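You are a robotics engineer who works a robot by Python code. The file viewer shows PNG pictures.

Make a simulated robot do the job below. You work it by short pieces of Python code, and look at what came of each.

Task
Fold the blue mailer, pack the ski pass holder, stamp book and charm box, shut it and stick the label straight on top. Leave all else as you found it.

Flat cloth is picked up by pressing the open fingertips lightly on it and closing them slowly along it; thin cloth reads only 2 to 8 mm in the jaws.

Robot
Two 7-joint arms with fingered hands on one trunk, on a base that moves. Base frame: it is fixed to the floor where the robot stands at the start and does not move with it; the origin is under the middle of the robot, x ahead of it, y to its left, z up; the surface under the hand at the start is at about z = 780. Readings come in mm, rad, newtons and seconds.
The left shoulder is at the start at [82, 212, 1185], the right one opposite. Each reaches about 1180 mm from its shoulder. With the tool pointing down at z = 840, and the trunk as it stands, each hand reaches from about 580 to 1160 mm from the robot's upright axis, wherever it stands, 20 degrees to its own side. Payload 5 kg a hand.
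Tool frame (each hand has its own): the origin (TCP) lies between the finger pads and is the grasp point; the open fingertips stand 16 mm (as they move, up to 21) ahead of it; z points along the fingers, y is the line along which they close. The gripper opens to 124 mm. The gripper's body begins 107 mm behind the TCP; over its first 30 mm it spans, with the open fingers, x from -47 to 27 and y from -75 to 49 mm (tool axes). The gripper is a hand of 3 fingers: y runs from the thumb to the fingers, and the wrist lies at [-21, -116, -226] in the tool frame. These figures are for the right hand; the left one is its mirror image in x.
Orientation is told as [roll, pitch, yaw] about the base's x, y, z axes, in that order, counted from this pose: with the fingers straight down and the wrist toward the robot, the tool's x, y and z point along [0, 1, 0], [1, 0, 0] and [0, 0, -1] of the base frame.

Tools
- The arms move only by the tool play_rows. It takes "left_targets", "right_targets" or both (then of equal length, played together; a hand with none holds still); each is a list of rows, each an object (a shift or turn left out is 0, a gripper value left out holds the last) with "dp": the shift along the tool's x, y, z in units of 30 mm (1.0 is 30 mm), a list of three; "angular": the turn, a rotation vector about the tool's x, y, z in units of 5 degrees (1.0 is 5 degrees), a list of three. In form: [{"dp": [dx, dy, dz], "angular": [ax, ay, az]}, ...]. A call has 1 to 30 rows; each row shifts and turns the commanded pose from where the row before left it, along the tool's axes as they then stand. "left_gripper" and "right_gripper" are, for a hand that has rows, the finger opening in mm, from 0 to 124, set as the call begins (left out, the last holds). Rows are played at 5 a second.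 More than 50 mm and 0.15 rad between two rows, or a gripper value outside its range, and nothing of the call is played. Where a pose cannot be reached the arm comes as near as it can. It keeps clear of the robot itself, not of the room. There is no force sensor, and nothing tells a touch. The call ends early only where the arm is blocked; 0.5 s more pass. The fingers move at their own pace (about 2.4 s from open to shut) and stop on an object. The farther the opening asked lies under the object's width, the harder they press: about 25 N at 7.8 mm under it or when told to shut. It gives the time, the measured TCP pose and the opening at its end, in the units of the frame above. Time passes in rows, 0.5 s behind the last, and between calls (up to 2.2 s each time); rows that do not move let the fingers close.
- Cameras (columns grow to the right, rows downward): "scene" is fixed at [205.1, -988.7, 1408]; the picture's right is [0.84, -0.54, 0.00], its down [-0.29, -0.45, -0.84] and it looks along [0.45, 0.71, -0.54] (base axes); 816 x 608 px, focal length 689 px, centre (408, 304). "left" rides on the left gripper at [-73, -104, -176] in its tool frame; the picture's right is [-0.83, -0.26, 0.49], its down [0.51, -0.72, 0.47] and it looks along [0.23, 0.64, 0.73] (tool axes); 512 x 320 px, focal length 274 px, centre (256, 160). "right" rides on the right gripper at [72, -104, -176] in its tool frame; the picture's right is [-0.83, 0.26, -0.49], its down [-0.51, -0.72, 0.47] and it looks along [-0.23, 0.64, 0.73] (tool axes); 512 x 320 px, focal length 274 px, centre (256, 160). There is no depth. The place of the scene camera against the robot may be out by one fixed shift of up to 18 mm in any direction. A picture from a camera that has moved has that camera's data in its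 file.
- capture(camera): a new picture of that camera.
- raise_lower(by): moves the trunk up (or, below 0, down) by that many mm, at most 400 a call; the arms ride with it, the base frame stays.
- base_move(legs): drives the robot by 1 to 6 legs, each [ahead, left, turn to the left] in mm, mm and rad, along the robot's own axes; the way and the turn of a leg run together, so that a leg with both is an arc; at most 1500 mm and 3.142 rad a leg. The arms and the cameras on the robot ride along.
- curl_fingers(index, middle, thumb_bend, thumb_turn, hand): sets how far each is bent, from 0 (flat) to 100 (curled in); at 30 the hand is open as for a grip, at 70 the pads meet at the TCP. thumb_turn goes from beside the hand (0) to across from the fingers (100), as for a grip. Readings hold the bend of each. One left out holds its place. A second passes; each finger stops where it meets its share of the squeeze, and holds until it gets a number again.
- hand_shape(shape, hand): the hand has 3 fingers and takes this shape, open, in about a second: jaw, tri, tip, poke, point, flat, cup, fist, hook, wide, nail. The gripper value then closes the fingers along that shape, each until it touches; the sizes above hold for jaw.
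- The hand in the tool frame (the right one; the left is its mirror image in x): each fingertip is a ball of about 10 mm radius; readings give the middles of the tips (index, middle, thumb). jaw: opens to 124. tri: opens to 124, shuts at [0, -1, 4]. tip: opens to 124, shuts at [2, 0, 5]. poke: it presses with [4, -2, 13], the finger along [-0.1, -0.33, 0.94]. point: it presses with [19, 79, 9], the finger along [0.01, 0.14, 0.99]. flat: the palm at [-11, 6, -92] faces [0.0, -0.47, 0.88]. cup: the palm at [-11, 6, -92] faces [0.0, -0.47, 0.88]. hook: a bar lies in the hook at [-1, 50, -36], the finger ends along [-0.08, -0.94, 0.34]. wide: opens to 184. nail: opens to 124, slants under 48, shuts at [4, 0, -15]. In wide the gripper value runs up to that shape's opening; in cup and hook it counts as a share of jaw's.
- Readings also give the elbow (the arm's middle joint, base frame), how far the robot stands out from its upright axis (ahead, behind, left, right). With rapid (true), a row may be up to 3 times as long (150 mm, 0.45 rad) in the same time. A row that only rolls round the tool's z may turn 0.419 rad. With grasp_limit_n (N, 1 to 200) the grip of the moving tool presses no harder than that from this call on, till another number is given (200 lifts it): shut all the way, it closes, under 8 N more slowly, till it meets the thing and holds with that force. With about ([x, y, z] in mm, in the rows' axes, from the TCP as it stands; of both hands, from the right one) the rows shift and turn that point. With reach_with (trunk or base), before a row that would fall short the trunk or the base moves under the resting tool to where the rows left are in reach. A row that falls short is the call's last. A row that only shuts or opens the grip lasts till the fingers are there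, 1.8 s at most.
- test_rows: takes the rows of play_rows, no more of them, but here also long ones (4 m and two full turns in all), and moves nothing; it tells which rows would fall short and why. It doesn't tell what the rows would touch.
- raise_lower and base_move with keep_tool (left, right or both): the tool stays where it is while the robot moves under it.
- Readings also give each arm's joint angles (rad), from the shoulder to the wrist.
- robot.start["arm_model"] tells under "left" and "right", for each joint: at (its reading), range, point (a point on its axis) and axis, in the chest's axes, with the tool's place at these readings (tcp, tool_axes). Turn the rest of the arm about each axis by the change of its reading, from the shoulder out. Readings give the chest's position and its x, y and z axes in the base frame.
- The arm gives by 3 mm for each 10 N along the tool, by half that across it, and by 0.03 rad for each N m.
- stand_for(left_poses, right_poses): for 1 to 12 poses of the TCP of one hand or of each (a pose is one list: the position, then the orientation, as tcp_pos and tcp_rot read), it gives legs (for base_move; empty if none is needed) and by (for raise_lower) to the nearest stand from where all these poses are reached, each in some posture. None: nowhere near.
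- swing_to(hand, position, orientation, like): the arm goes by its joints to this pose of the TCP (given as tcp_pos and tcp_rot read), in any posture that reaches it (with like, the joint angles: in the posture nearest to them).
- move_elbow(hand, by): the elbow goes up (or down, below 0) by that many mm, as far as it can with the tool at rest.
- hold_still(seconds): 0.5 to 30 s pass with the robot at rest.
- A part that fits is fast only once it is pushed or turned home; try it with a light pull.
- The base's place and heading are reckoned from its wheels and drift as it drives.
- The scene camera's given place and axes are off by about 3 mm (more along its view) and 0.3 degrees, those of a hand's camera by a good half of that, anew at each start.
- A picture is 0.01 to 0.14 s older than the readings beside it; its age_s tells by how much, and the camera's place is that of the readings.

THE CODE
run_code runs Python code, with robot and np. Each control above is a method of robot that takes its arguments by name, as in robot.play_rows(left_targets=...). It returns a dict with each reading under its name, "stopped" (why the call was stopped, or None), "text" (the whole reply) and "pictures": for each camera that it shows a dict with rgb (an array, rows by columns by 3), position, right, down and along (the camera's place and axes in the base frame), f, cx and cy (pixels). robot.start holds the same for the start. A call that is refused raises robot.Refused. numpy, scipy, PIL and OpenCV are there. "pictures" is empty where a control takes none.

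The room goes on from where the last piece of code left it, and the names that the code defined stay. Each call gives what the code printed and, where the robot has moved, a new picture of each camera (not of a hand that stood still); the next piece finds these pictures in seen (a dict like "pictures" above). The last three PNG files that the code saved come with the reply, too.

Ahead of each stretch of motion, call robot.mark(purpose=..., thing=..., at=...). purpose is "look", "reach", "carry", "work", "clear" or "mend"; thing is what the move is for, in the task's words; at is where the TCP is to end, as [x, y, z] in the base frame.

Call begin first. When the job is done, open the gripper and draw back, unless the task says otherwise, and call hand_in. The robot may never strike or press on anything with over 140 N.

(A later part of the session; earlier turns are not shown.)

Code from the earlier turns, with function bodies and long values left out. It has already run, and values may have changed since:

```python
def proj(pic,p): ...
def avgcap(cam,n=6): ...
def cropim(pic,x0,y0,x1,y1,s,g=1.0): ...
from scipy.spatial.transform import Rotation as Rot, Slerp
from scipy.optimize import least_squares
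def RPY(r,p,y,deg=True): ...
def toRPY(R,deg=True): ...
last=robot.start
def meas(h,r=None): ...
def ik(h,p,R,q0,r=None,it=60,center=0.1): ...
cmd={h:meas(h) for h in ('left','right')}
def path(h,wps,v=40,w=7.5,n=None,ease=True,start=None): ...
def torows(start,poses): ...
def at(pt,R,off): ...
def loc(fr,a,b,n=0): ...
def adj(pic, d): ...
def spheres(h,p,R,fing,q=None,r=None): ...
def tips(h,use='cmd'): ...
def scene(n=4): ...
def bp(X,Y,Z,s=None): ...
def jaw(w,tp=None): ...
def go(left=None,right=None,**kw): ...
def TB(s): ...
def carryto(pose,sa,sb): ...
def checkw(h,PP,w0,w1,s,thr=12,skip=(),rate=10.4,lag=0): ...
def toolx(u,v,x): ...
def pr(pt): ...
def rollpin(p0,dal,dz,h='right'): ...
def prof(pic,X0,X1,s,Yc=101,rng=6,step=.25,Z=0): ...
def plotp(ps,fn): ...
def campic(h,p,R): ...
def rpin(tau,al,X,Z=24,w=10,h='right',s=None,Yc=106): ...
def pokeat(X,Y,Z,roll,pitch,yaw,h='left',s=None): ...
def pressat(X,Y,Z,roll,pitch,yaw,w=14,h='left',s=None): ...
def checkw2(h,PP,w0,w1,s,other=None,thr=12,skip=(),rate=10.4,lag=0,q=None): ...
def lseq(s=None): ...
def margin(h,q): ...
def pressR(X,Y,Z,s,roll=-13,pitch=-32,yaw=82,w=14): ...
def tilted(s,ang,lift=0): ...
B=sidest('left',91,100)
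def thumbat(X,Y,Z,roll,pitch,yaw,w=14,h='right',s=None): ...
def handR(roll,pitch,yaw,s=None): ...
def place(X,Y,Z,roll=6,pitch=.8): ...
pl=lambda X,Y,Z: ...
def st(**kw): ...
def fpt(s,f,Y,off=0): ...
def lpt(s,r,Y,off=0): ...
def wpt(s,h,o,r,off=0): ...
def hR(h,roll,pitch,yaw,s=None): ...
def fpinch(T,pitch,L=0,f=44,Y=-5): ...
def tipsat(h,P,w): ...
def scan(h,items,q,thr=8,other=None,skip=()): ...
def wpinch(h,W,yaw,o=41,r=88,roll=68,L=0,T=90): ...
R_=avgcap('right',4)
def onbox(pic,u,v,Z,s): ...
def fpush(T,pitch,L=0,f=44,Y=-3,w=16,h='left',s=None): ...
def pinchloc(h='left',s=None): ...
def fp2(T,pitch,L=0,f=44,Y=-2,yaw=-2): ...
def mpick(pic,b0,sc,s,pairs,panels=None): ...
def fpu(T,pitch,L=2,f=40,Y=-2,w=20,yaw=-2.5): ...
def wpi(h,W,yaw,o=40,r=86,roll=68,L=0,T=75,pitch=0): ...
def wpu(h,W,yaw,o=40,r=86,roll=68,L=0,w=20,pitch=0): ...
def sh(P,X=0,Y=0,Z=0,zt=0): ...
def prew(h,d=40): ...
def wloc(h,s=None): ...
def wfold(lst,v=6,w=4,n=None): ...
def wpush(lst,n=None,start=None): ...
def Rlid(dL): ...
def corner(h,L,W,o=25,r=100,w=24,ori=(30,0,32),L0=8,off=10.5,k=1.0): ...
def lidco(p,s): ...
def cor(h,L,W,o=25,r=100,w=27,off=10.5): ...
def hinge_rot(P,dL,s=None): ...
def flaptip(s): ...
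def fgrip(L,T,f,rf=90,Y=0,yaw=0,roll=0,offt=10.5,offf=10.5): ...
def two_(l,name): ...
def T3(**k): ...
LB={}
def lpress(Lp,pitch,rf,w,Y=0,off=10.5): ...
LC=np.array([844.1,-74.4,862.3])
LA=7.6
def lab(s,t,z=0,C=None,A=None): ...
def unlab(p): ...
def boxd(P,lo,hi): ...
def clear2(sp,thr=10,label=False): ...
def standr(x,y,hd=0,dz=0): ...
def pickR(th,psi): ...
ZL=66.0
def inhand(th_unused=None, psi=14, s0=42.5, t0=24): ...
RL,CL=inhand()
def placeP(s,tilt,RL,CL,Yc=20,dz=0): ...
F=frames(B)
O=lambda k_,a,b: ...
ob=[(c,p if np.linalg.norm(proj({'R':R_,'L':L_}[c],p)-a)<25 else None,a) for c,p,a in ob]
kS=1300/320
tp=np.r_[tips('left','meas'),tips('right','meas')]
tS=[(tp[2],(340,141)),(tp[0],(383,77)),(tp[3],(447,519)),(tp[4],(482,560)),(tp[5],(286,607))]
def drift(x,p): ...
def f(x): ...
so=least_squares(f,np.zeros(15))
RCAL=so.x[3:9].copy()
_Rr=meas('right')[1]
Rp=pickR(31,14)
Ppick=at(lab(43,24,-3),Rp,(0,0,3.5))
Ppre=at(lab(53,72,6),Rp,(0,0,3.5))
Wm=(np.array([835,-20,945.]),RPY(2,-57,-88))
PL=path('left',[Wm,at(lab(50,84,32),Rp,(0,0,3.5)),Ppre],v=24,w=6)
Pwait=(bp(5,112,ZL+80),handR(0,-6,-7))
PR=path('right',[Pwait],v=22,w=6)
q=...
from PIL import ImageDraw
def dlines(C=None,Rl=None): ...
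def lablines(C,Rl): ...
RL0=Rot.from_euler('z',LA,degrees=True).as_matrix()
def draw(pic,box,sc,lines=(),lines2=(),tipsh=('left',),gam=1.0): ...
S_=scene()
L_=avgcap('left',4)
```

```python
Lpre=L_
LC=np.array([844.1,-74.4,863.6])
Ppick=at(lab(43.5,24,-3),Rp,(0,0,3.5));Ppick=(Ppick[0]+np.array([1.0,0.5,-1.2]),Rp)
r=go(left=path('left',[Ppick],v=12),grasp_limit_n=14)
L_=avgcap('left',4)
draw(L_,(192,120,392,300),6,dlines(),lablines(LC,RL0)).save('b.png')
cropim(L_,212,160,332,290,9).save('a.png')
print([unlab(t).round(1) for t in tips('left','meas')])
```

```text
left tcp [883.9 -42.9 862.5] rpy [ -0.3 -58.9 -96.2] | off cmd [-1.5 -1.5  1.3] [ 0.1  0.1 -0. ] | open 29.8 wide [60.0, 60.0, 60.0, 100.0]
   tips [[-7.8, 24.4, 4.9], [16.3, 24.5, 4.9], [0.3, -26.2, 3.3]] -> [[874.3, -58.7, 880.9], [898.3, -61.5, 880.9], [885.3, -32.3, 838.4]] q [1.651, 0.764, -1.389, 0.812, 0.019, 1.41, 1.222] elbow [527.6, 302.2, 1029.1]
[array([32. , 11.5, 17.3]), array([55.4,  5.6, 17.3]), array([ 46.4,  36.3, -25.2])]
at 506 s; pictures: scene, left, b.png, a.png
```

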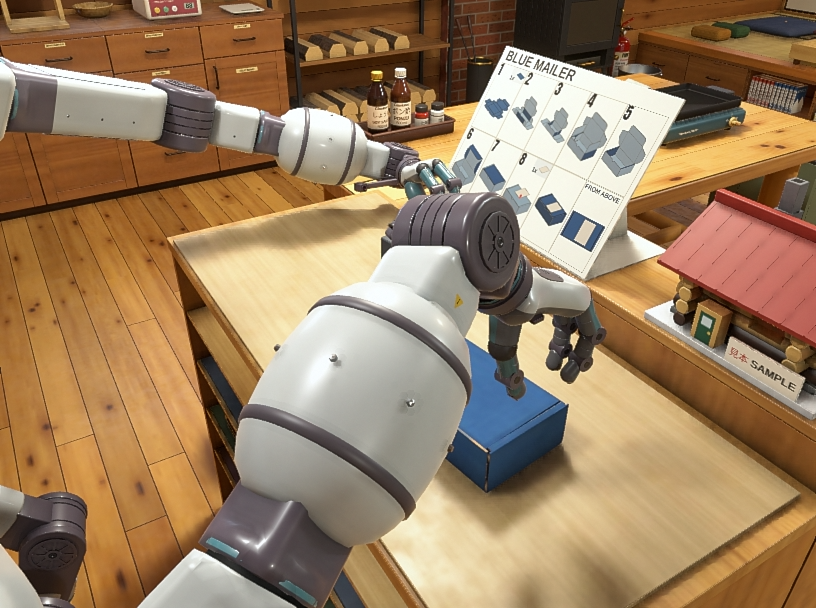

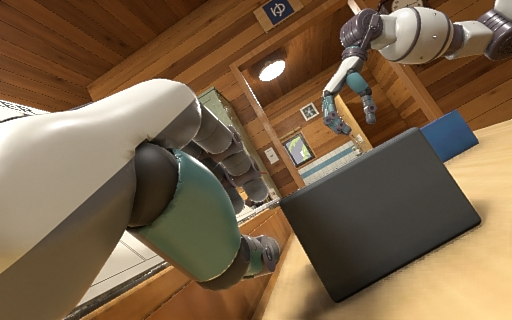

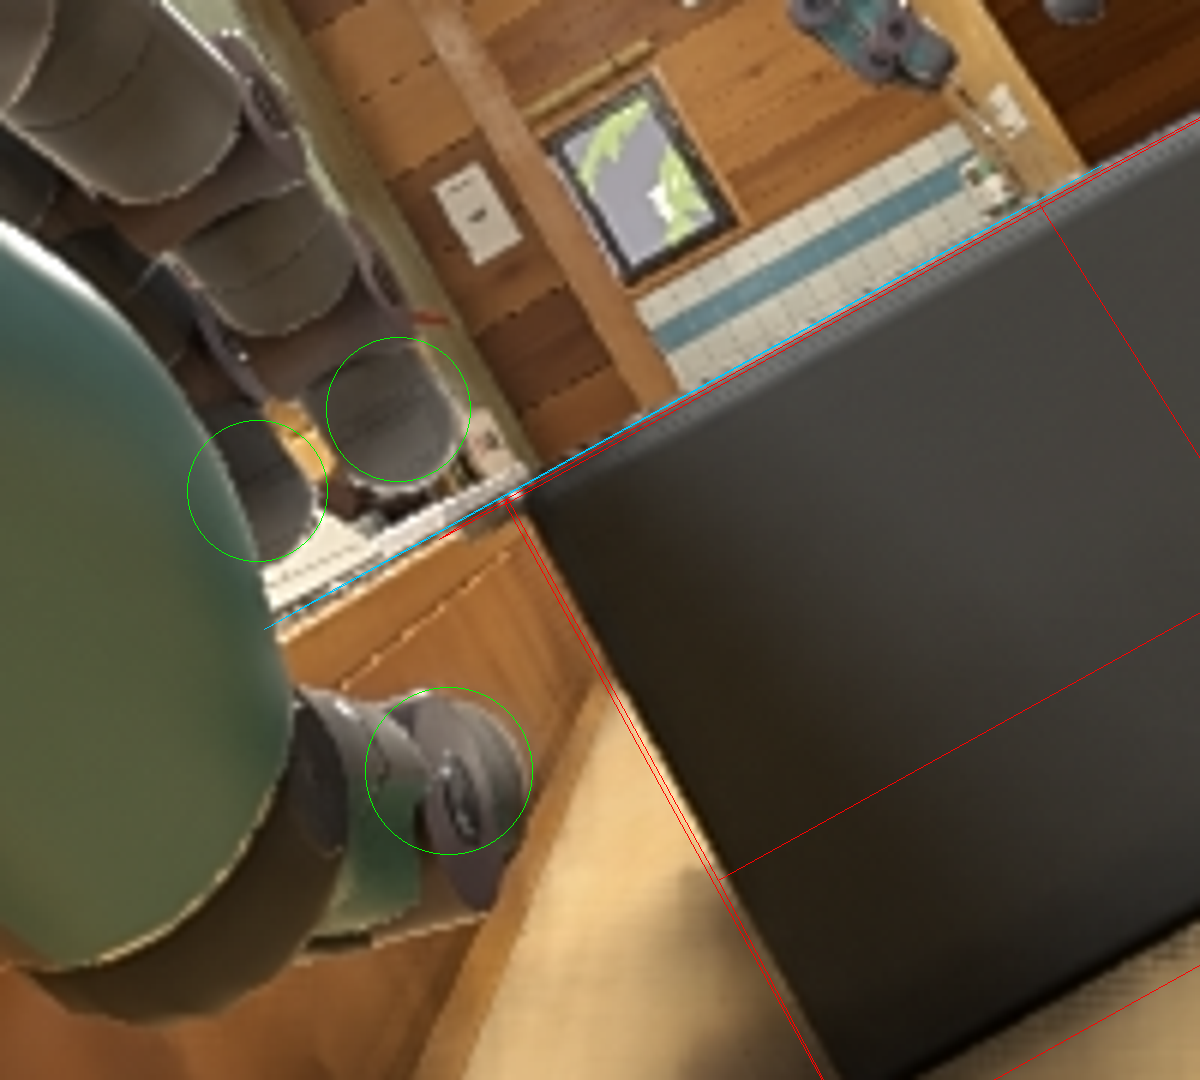

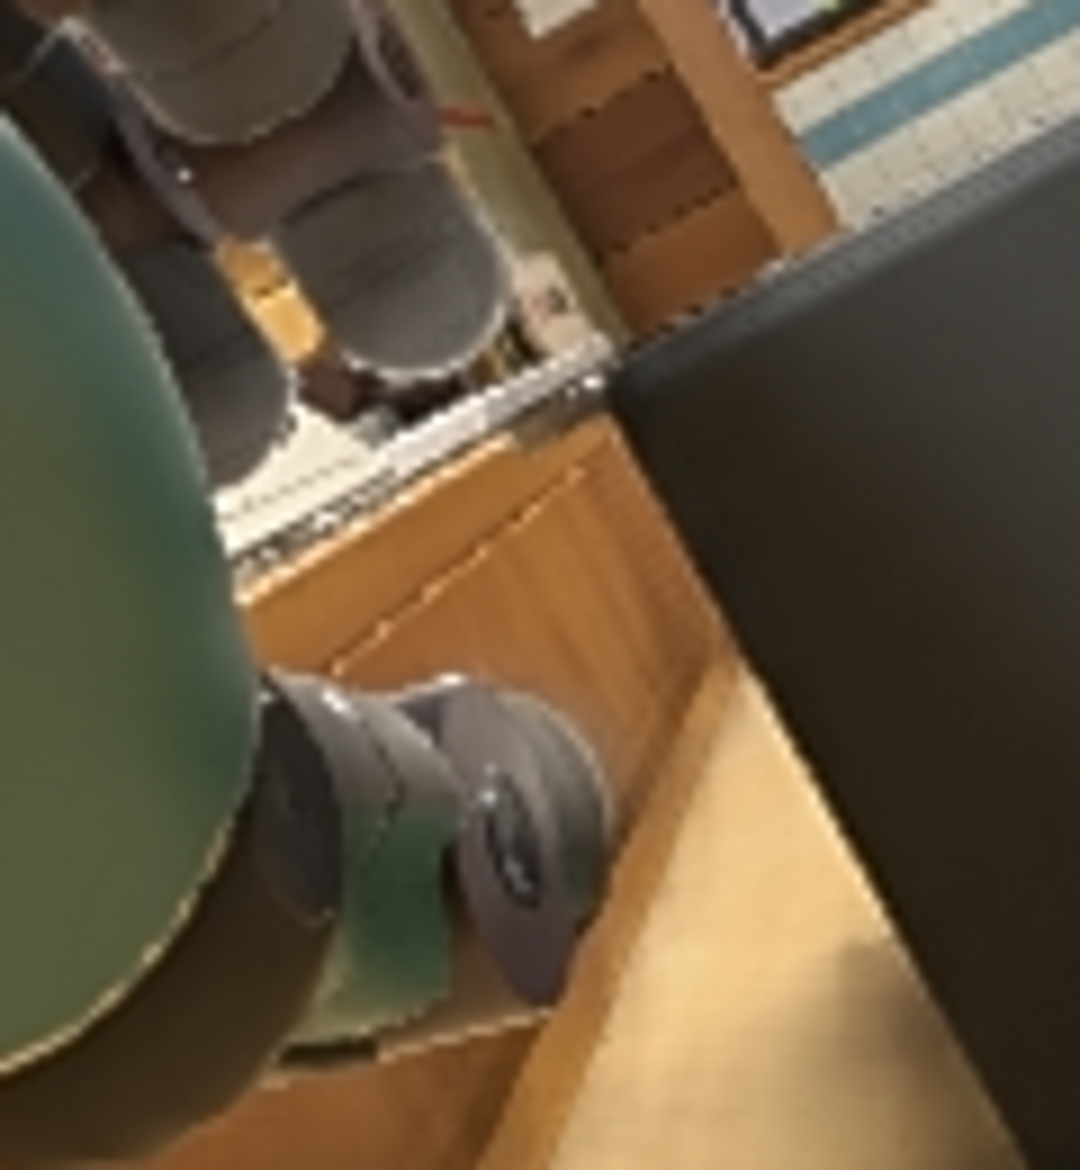

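```python
Ppick=(Ppick[0]+(lab(-1.3,0,0)-LC),Rp)
r=go(left=[Ppick]*5,lg=0,grasp_limit_n=14)
L_=avgcap('left',4)
draw(L_,(192,120,432,320),5,dlines(),lablines(LC,RL0)).save('b.png')
cropim(L_,212,140,352,270,8).save('a.png')
print([unlab(t).round(1) for t in tips('left','meas')])
```

```text
left tcp [884.  -42.9 862.6] rpy [ -0.2 -58.9 -96.2] | off cmd [-0.1 -1.4  1.4] [0.1 0.1 0.1] | open 5.3 wide [66.0, 66.0, 70.0, 100.0]
   tips [[-7.5, 14.9, 4.7], [15.7, 15.1, 5.7], [-0.8, -10.5, 3.6]] -> [[875.3, -53.7, 872.9], [898.2, -57.2, 872.6], [883.4, -40.5, 851.8]] q [1.649, 0.77, -1.388, 0.822, 0.021, 1.405, 1.22] elbow [523.6, 305.1, 1026.1]
[array([33.6, 16.4,  9.3]), array([55.9,  9.9,  9. ]), array([ 43.5,  28.4, -11.8])]
at 507 s; pictures: scene, left, b.png, a.png
```

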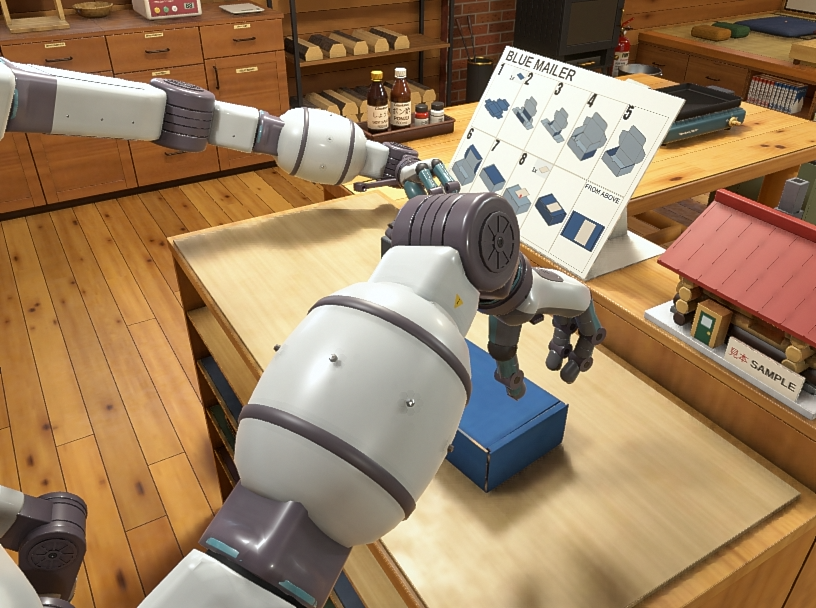

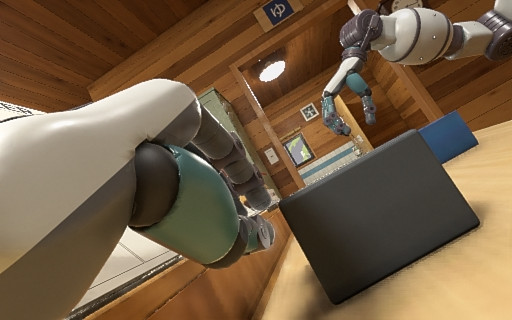

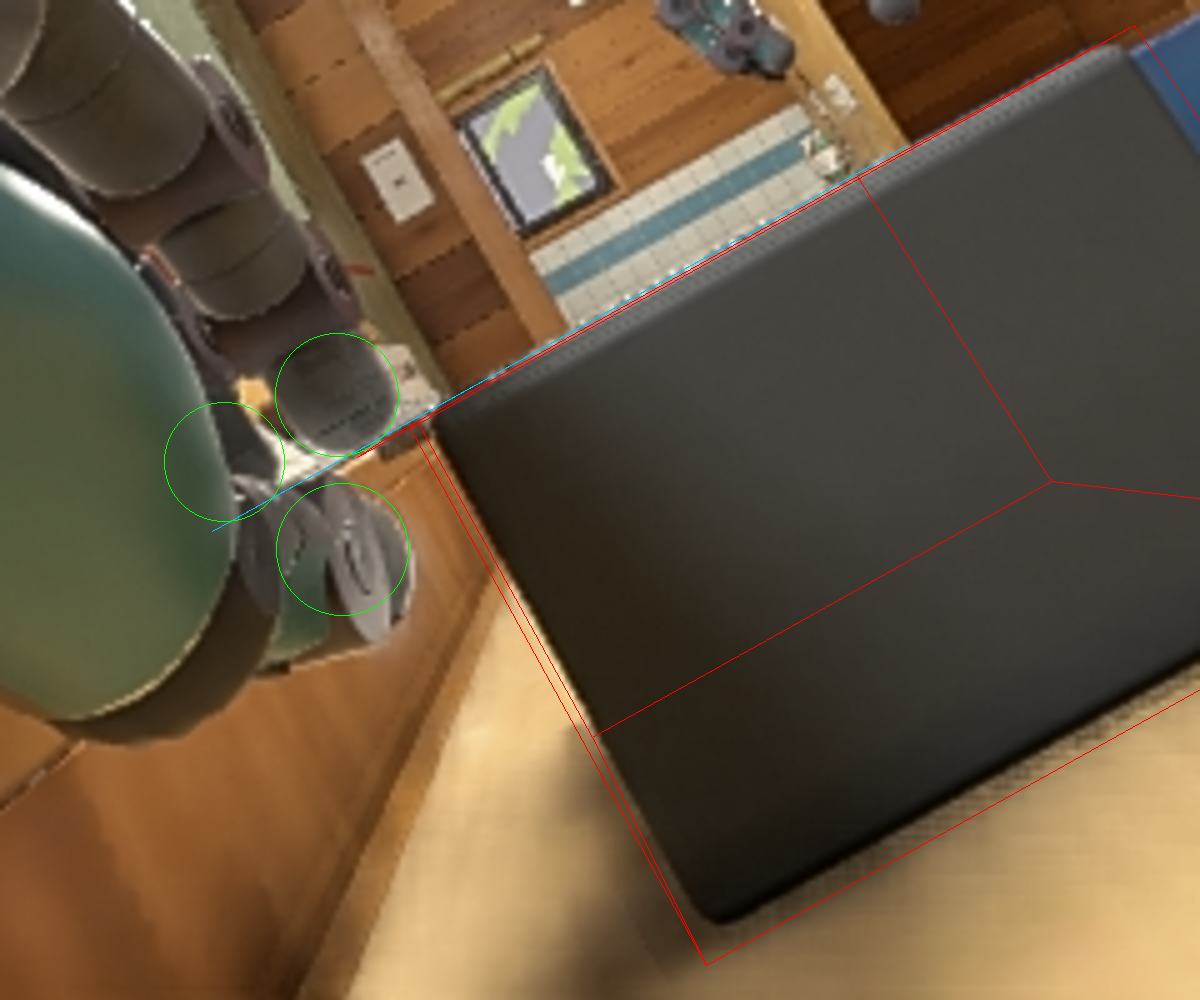

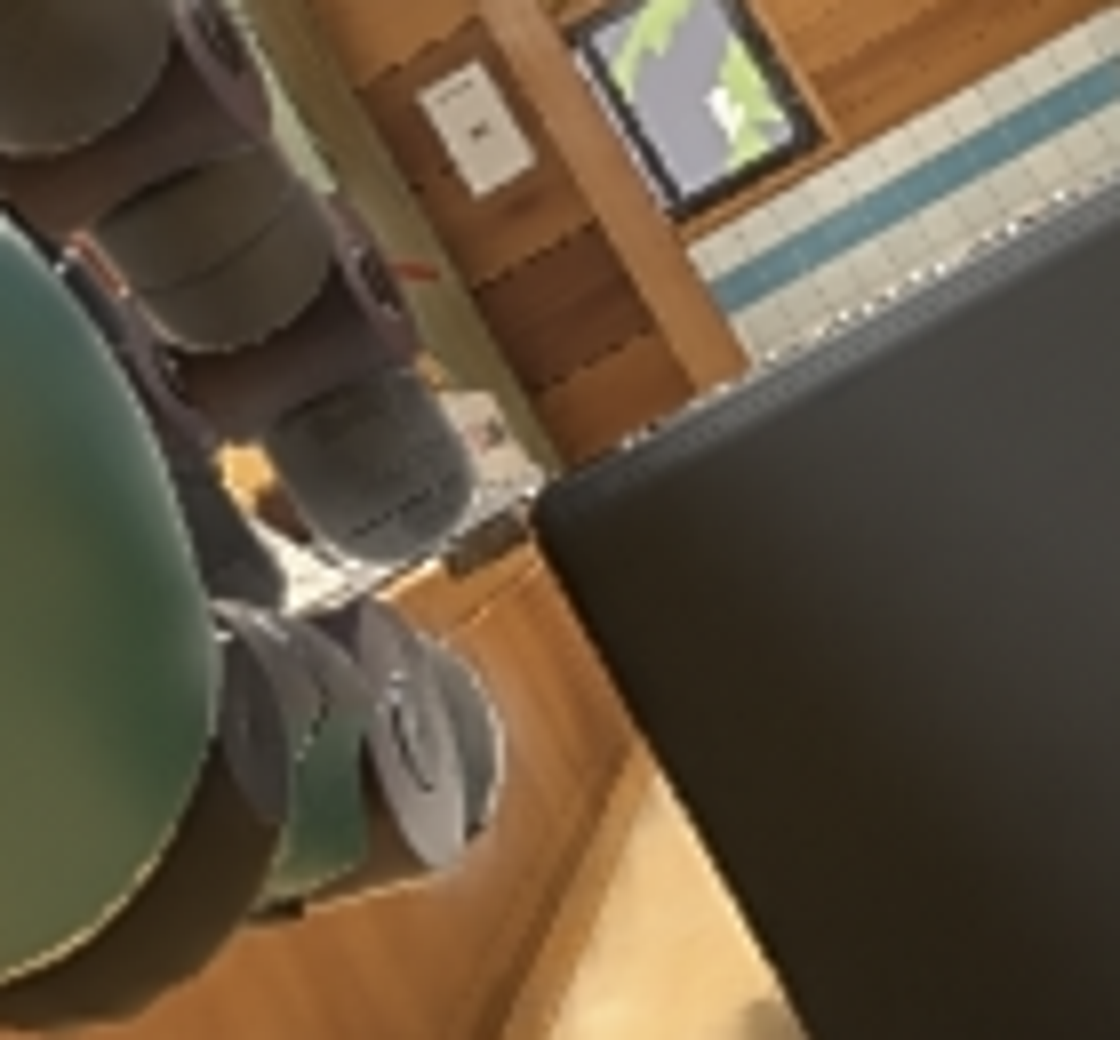

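```python
P1=(Ppick[0]+(lab(0,-1.5,14)-LC),Rp)
robot.mark(purpose='work',thing='peel the label off the dispenser',at=[float(x) for x in Ppick[0]+[0,-6,60]])
r=go(left=path('left',[P1],n=4))
L_=avgcap('left',4)
draw(L_,(192,120,492,320),4,dlines(),lablines(LC,RL0)).save('b.png')
cropim(L_,212,130,412,290,6).save('a.png')
print([unlab(t).round(1) for t in tips('left','meas')])
```

```text
left tcp [882.1 -43.4 873.1] rpy [ -0.3 -58.7 -96. ] | off cmd [-2.2 -0.4 -2.1] [0.3 0.1 0.2] | open 2.8 wide [70.0, 70.0, 72.0, 100.0]
   tips [[-7.5, 11.6, 4.2], [15.1, 10.9, 4.2], [-1.1, -5.8, 2.1]] -> [[873.6, -52.2, 880.8], [896.1, -54.2, 880.2], [881.1, -42.1, 867.1]] q [1.662, 0.784, -1.384, 0.852, 0.016, 1.386, 1.236] elbow [524.3, 311.2, 1034.4]
[array([32.2, 18.1, 17.2]), array([54.2, 13.1, 16.6]), array([41. , 27.2,  3.5])]
at 508 s; pictures: scene, left, b.png, a.png
```

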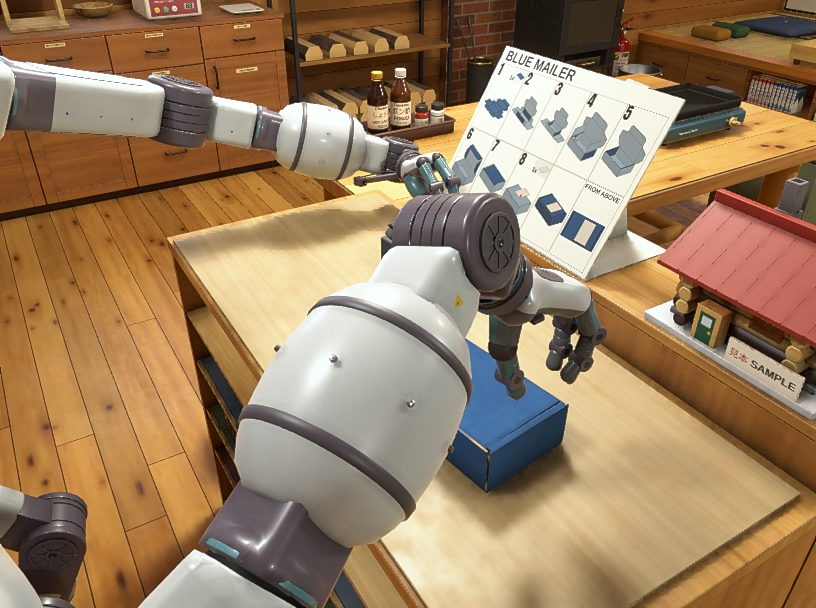

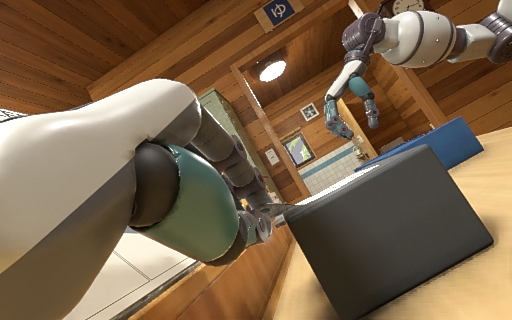

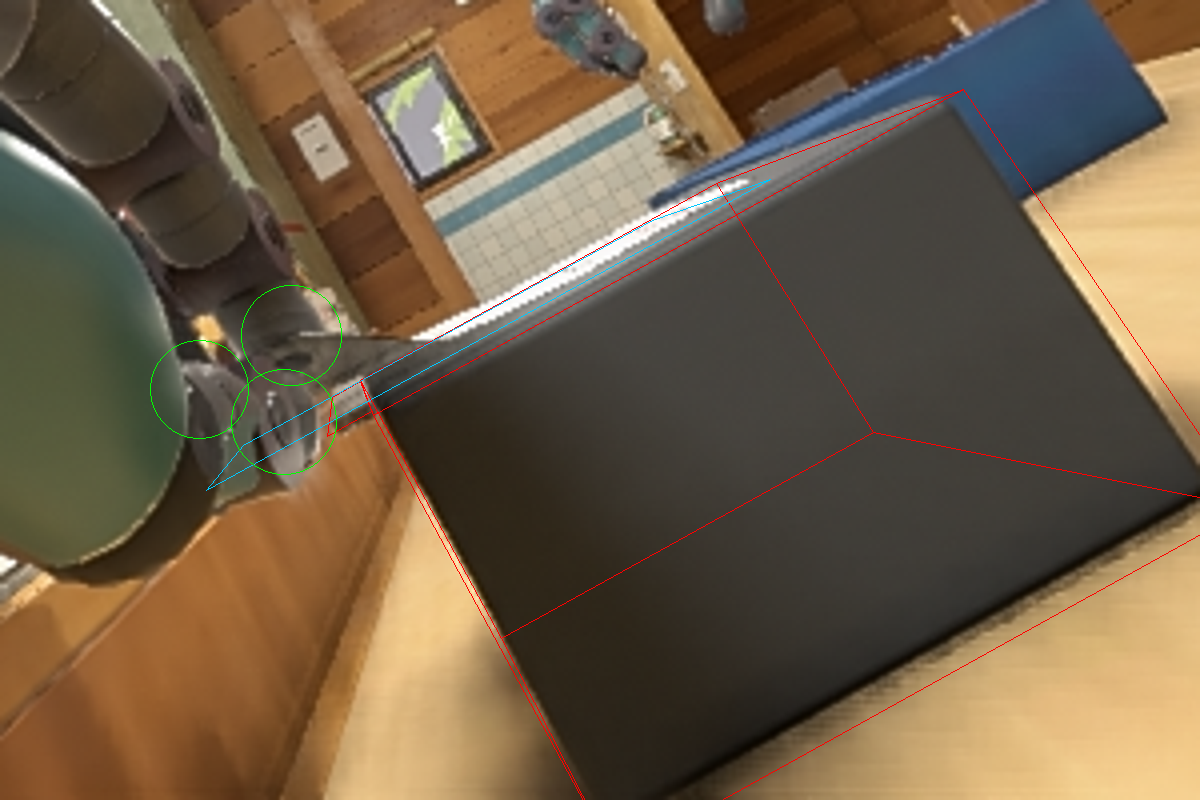

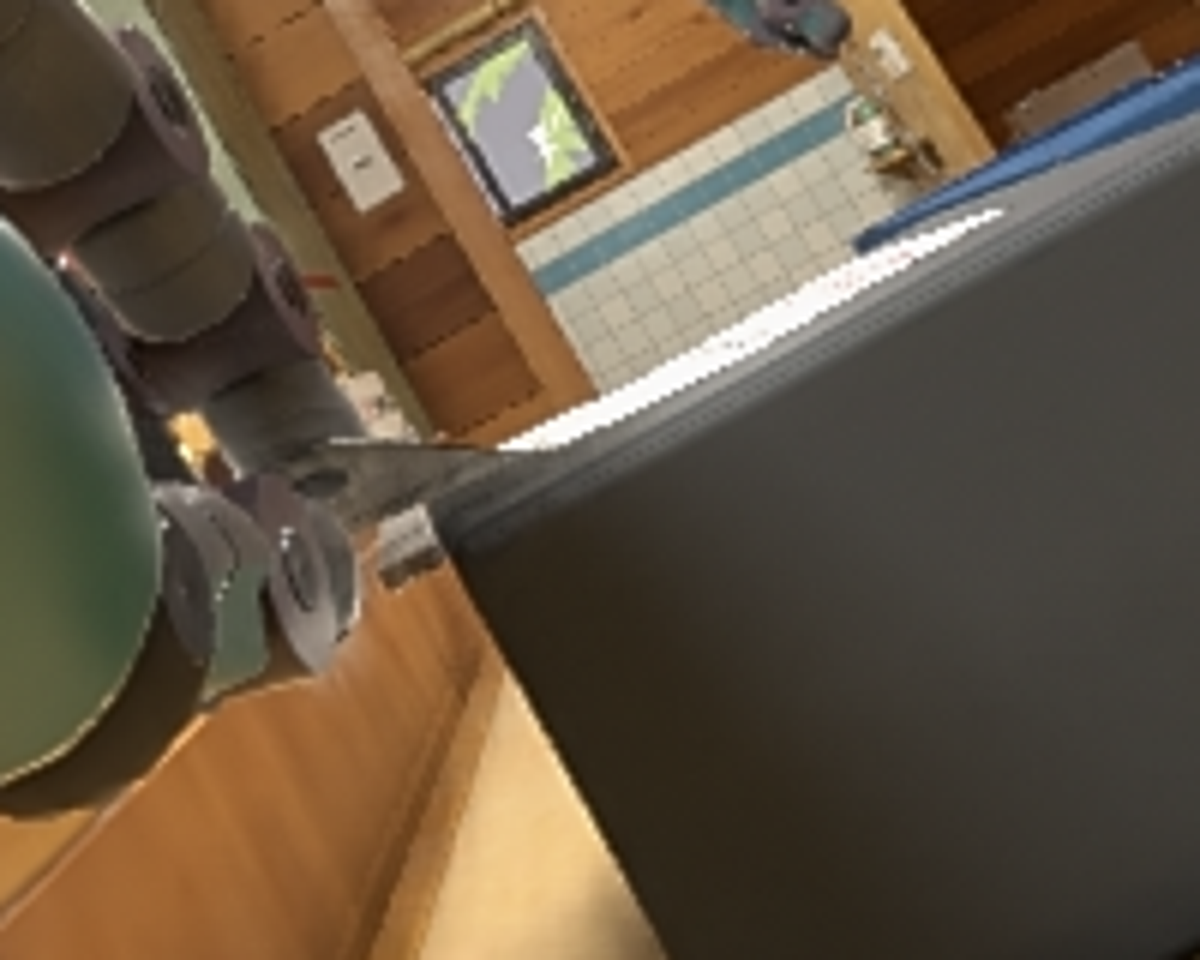

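```python
P2=(Ppick[0]+(lab(-17,-3,50)-LC),Rp)
r=go(left=path('left',[P2],v=7))
L_=avgcap('left',4)
cropim(L_,192,120,512,320,4).save('a.png')
print([unlab(t).round(1) for t in tips('left','meas')])
```

```text
left tcp [865.9 -48.  910.4] rpy [ -0.2 -58.7 -96. ] | off cmd [-1.7 -1.2 -0.8] [0.3 0.1 0.3] | open 3.0 wide [70.0, 70.0, 72.0, 100.0]
   tips [[-8.1, 11.1, 3.9], [15.1, 10.9, 4.2], [-0.9, -4.7, 1.6]] -> [[856.9, -56.2, 917.9], [879.9, -58.8, 917.5], [865.1, -46.8, 905.6]] q [1.689, 0.864, -1.4, 1.014, 0.035, 1.3, 1.258] elbow [514.3, 342.5, 1051.3]
[array([15.1, 16.4, 54.3]), array([37.6, 10.7, 53.9]), array([24.5, 24.5, 42. ])]
at 510 s; pictures: scene, left, a.png
```

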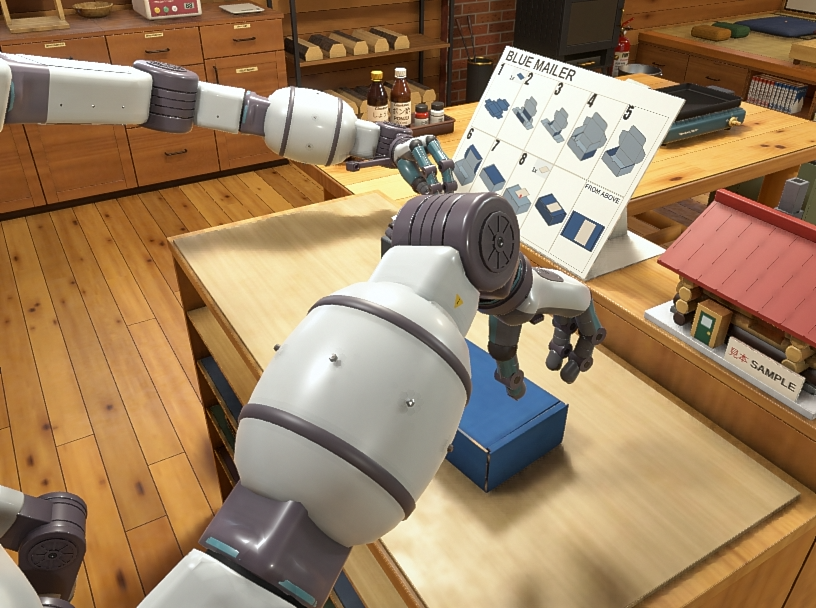

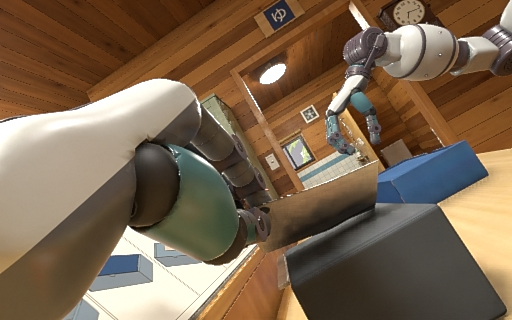

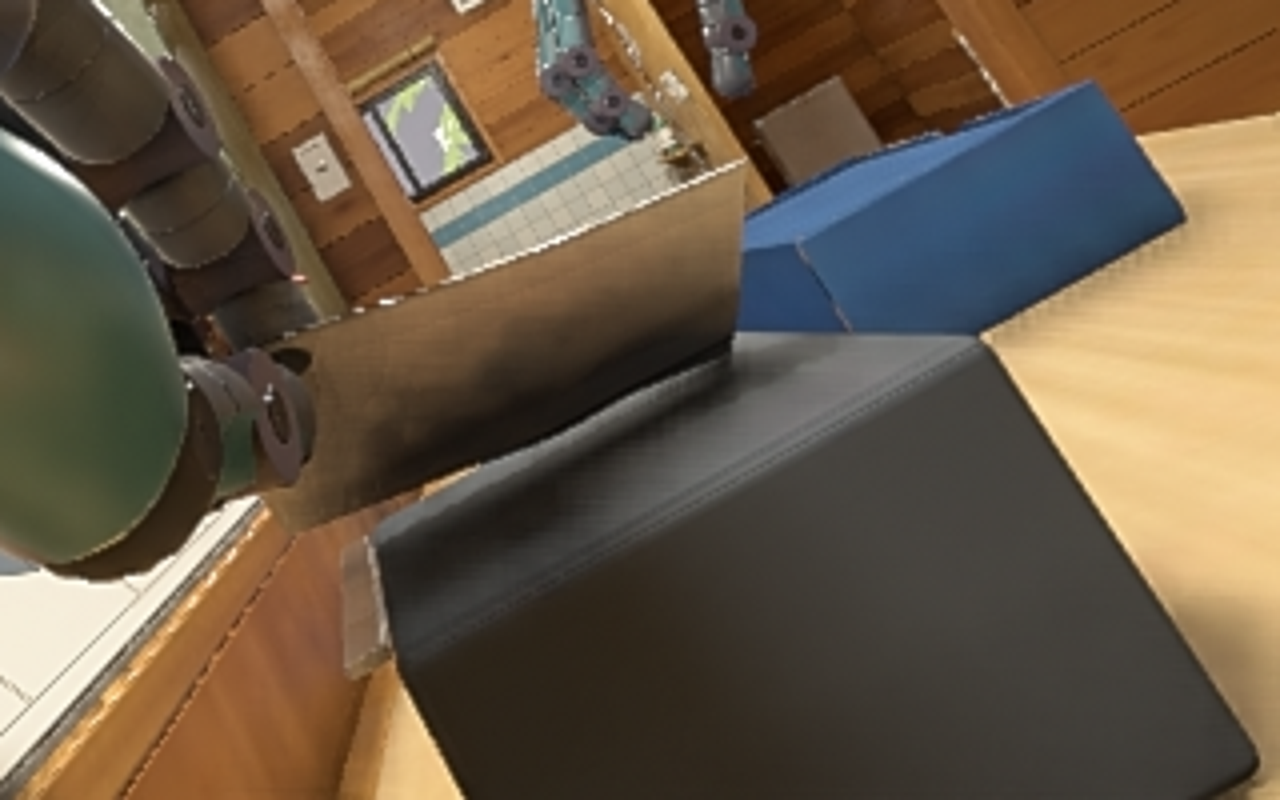

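```python
def fitlab(obs,RL_,CL_,edges=(),pinch=True,bend0=0,sb=.002):
    p,R=meas('left');tp=np.array(last['left_fingertips']);pc=((tp[0]+tp[1])/2+tp[2])/2
    def un(x): return Rot.from_rotvec(x[:3]).as_matrix()@RL_,CL_+x[3:6],x[6]
    def pt(x,s,t):
        Rl,C,k=un(x);return p+R@(C+Rl@np.array([s,t,-k/2*min(s-40,0)**2]))
    def f(x):
        r=[]
        for pic,(s,t),uv in obs: r+=list((proj(pic,pt(x,s,t))-uv)/.7)
        for pic,t,uv in edges:
            U=np.array([proj(pic,pt(x,s,t)) for s in np.linspace(-58,58,30)]);i=min(np.linalg.norm(U-uv,axis=1).argmin(),28);d=U[i+1]-U[i];w=np.array(uv)-U[i];r.append((d[0]*w[1]-d[1]*w[0])/np.linalg.norm(d)/.7)
        Rl,C,k=un(x)
        if pinch:r.append((pc-C)@Rl[:,2]/1.5)
        return np.r_[r,x[:3]/.4,x[3:6]/12,(x[6]-bend0)/sb]
    so=least_squares(f,np.r_[np.zeros(6),bend0],x_scale=[.1,.1,.1,3,3,3,.001]);Rl,C,k=un(so.x)
    print('res',so.fun[:-7].round(1),'pinch at',((pc-C)@Rl).round(1),'bend',round(k,5))
    W={n:pt(so.x,*a) for n,a in dict(NL=(-58,38.2),NR=(-58,-38.2),FR=(58,-38.2),FL=(58,38.2)).items()}
    ln=[pt(so.x,s,-38.2) for s in np.linspace(-58,58,9)]+[pt(so.x,s,38.2) for s in np.linspace(58,-58,9)]
    return Rl,C,k,W,[ln+ln[:1]]
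c=lambda u,v:np.array([192+u/4,120+v/4])
RL1,CL1,kb,W,ln=fitlab([(L_,(-58,38.2),c(747,160)),(L_,(-58,-38.2),c(734,350)),(L_,(58,-38.2),c(295,535))],RL,CL,edges=[(L_,38.2,c(330,322)),(L_,38.2,c(500,266)),(L_,-38.2,c(480,464))])
print(RL1.round(3),CL1.round(1),{k:unlab(v).round(1) for k,v in W.items()})
print((meas('left')[1]@RL1).round(2))
draw(L_,(192,120,512,320),4,dlines(),ln).save('a.png')
```

```text
res [ 0.  -1.4  0.4  1.6 -0.8 -0.6  2.8 -1.3 -0.8 -0.9] pinch at [47.5 33.5 -1.4] bend -0.00059
[[ 1.  -0.2  0. ]
 [ 0.   0.1  1. ]
 [-0.2 -1.   0.1]] [-36.6   2.   46.8] {'NL': array([-79.8,  24.2,  40. ]), 'NR': array([-76.2, -39.2,  -2.5]), 'FR': array([ 39. , -41.6,  10.7]), 'FL': array([35.4, 21.8, 53.2])}
[[ 1.  -0.2 -0.1]
 [ 0.1  0.8 -0.6]
 [ 0.1  0.6  0.8]]
at 510 s; pictures: a.png
```

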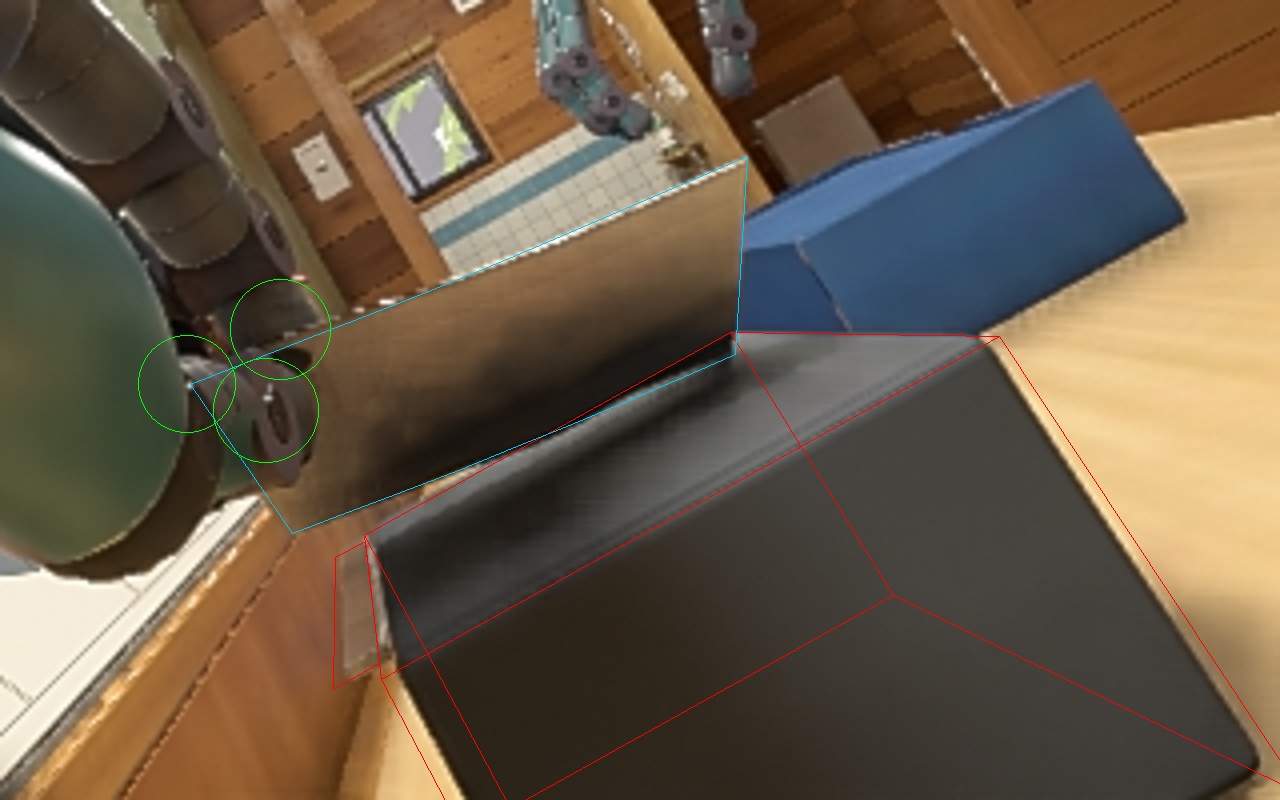

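```python
Pl=placeP(B,36,RL1,CL1,dz=35)
robot.mark(purpose='carry',thing='label to the top of the blue mailer',at=[float(x) for x in Pl[0]])
P3=(P2[0]+np.array([-6,0,26.]),Rp);P4=(P2[0]+np.array([-40,-30,50.]),Rp)
r=go(left=path('left',[P3,P4],v=13))
L_=avgcap('left',4);S_=scene()
p,R=meas('left')
draw(L_,(192,120,512,320),4,dlines(),lablines(p+R@CL1,R@RL1)).save('a.png')
cropim(L_,192,120,432,290,5).save('b.png')
print(Pl[0],toRPY(Pl[1]))
```

```text
left tcp [825.7 -76.1 959.7] rpy [ -0.2 -58.7 -96. ] | off cmd [-1.9  0.7 -1.5] [0.3 0.1 0.3] | open 3.0 wide [70.0, 70.0, 72.0, 100.0]
   tips [[-8.1, 11.1, 3.9], [15.5, 9.8, 4.4], [-0.9, -4.7, 1.6]] -> [[816.7, -84.3, 967.2], [840.2, -86.6, 965.8], [824.9, -74.9, 954.9]] q [1.707, 0.96, -1.377, 1.271, 0.03, 1.133, 1.302] elbow [492.1, 377.3, 1072.7]
[ 692.9 -420.6  929.1] [-15.  -57.5 -82.6]
at 512 s; pictures: scene, left, a.png, b.png
```

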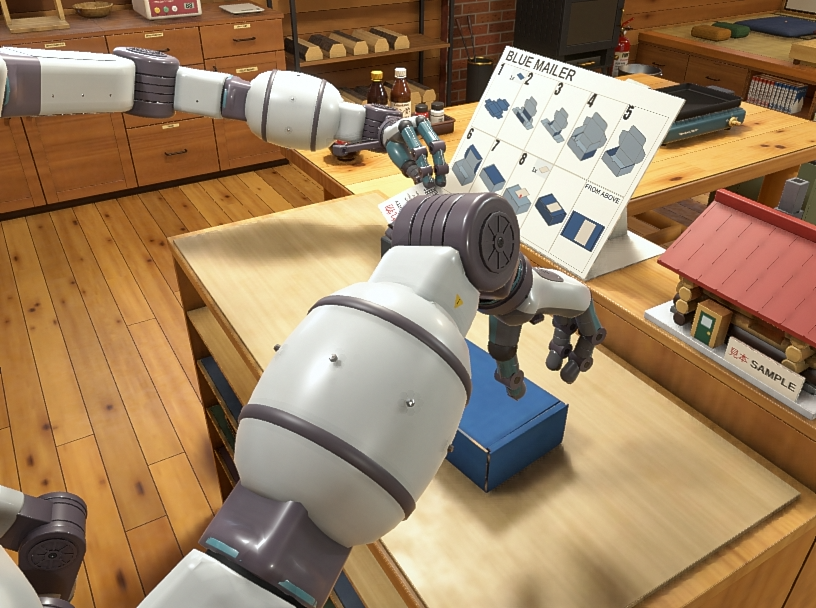

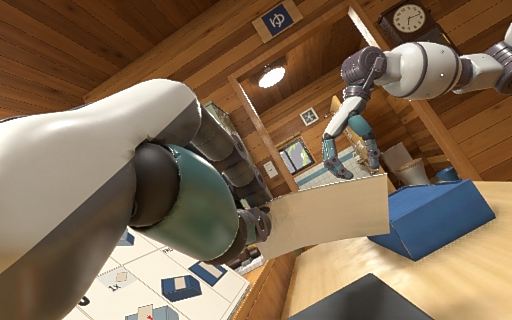

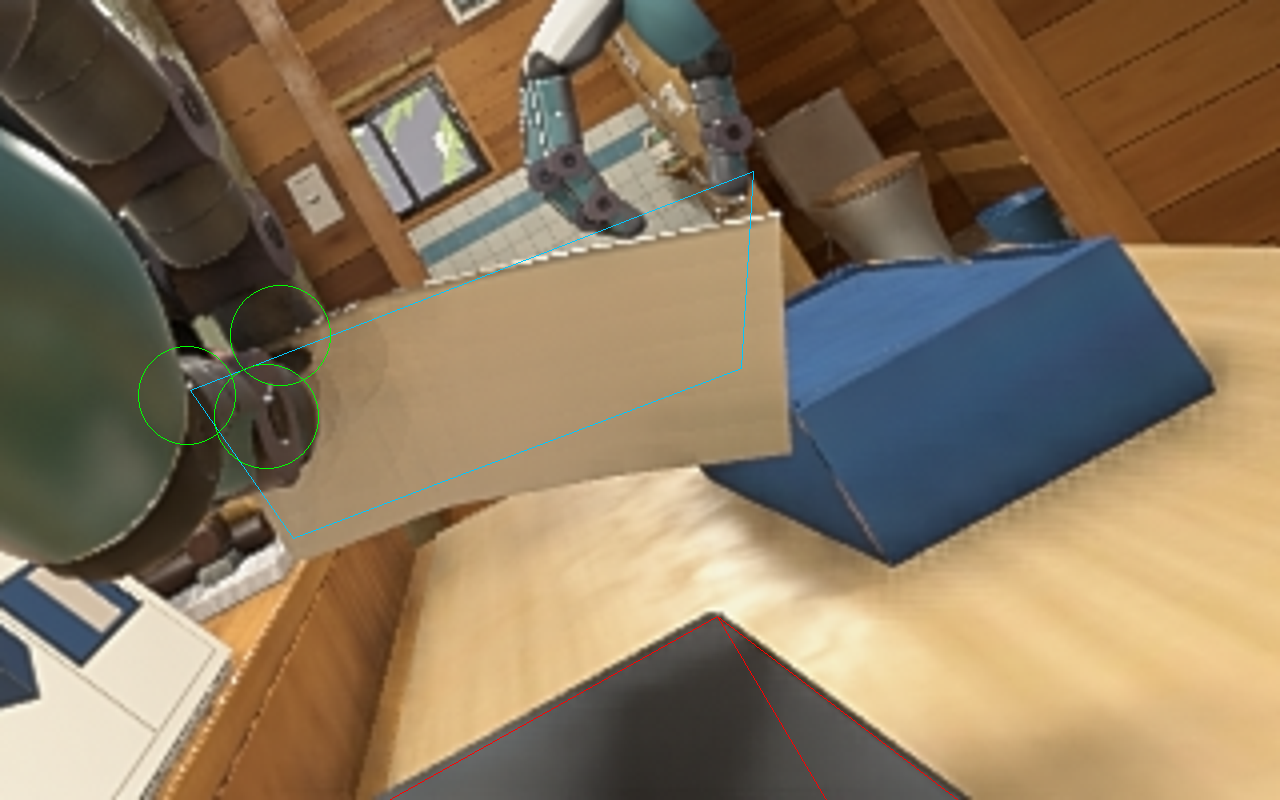

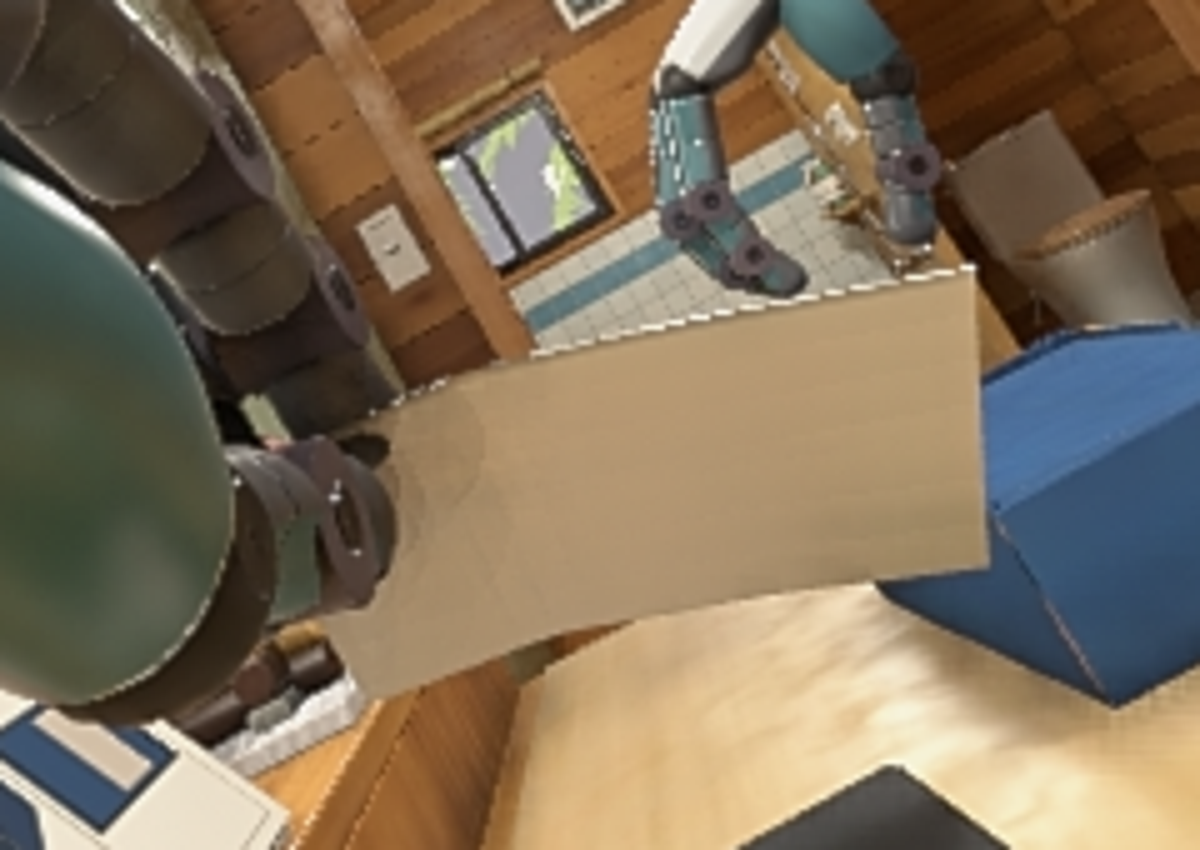

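```python
def shape(s,t,k,tw,s0=38.,n=12,pw=1.0):
    # label point for a strip that leaves the pinch at s0 with curvature k (falling off along its length) and twist tw
    if s>=s0:return np.array([s,t,0.])
    p=np.array([s0,0,0.]);R=np.eye(3);ds=(s0-s)/n
    for i in range(n):
        x=(i+.5)*ds/(s0+58);dR=Rot.from_rotvec(np.array([tw*(1-x)**pw,-k*(1-x)**pw,0])*ds/2).as_matrix();R=R@dR;p=p-R[:,0]*ds;R=R@dR
    return p+R[:,1]*t
def fitlab2(obs,RL_,CL_,edges=(),k0=.005,tw0=0,pose=None,sig=(.4,12,.01,.01),pw=1.0):
    p,R=pose or meas('left');tp=np.array(last['left_fingertips']);pc=((tp[0]+tp[1])/2+tp[2])/2
    def un(x): return Rot.from_rotvec(x[:3]).as_matrix()@RL_,CL_+x[3:6]
    def pt(x,s,t):
        Rl,C=un(x);return p+R@(C+Rl@shape(s,t,x[6],x[7],pw=pw))
    def f(x):
        r=[];E={}
        for pic,(s,t),uv in obs: r+=list((proj(pic,pt(x,s,t))-uv)/.7)
        for pic,t,uv in edges:
            if t not in E:E[t]=np.array([pt(x,s,t) for s in np.linspace(-58,58,13)])
            U=proj(pic,E[t]);i=np.linalg.norm((U[1:]+U[:-1])/2-uv,axis=1).argmin();d=U[i+1]-U[i];w=np.array(uv)-U[i];r.append((d[0]*w[1]-d[1]*w[0])/np.linalg.norm(d)/.7)
        Rl,C=un(x);r.append((pc-C)@Rl[:,2]/1.5)
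        return np.r_[r,x[:3]/sig[0],x[3:6]/sig[1],(x[6]-k0)/sig[2],(x[7]-tw0)/sig[3]]
    so=least_squares(f,np.r_[np.zeros(6),k0,tw0],x_scale=[.1,.1,.1,3,3,3,.001,.001],max_nfev=40);Rl,C=un(so.x)
    print('res',so.fun[:-8].round(1),'pinch at',((pc-C)@Rl).round(1),'bend/twist deg',np.degrees(so.x[6:]*96/(pw+1)).round(1))
    W={n:pt(so.x,*a) for n,a in dict(NL=(-58,38.2),NR=(-58,-38.2),FR=(58,-38.2),FL=(58,38.2)).items()}
    ln=[pt(so.x,s,-38.2) for s in np.linspace(-58,58,13)]+[pt(so.x,s,38.2) for s in np.linspace(58,-58,13)]
    return Rl,C,so.x[6:],W,[ln+ln[:1]]
cropim(S_,365,160,465,240,12).save('b.png')
c5=lambda u,v:np.array([192+u/5,120+v/5])
RL2,CL2,kt,W,ln=fitlab2([(L_,(-58,38.2),c5(975,266)),(L_,(-58,-38.2),c5(990,567)),(L_,(58,-38.2),c5(372,700))],RL1,CL1,edges=[(L_,38.2,c5(400,401)),(L_,38.2,c5(540,352)),(L_,38.2,c5(750,305)),(L_,-38.2,c5(540,638)),(L_,-38.2,c5(760,594))])
print(np.round(RL2,3).tolist(),CL2.round(1),{k:v.round(1) for k,v in W.items()})
draw(S_,(365,160,465,240),12,(),ln).save('a.png');draw(L_,(192,120,432,290),5,(),ln).save('c.png')
```

```text
res [ 0.1 -0.2  0.5  0.2 -0.7  0.5  0.4  0.6 -0.3 -0.5 -0.4 -1.3] pinch at [46.2 30.1 -1.9] bend/twist deg [19.6  3.2]
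[[0.971, -0.229, 0.067], [-0.03, 0.163, 0.986], [-0.237, -0.96, 0.151]] [-36.4   1.2  43. ] {'NL': array([725. , -73.9, 942.9]), 'NR': array([ 737. , -128.7,  891.1]), 'FR': array([ 848.5, -131.7,  919.6]), 'FL': array([837.2, -74. , 968.4])}
at 512 s; pictures: b.png, a.png, c.png
```

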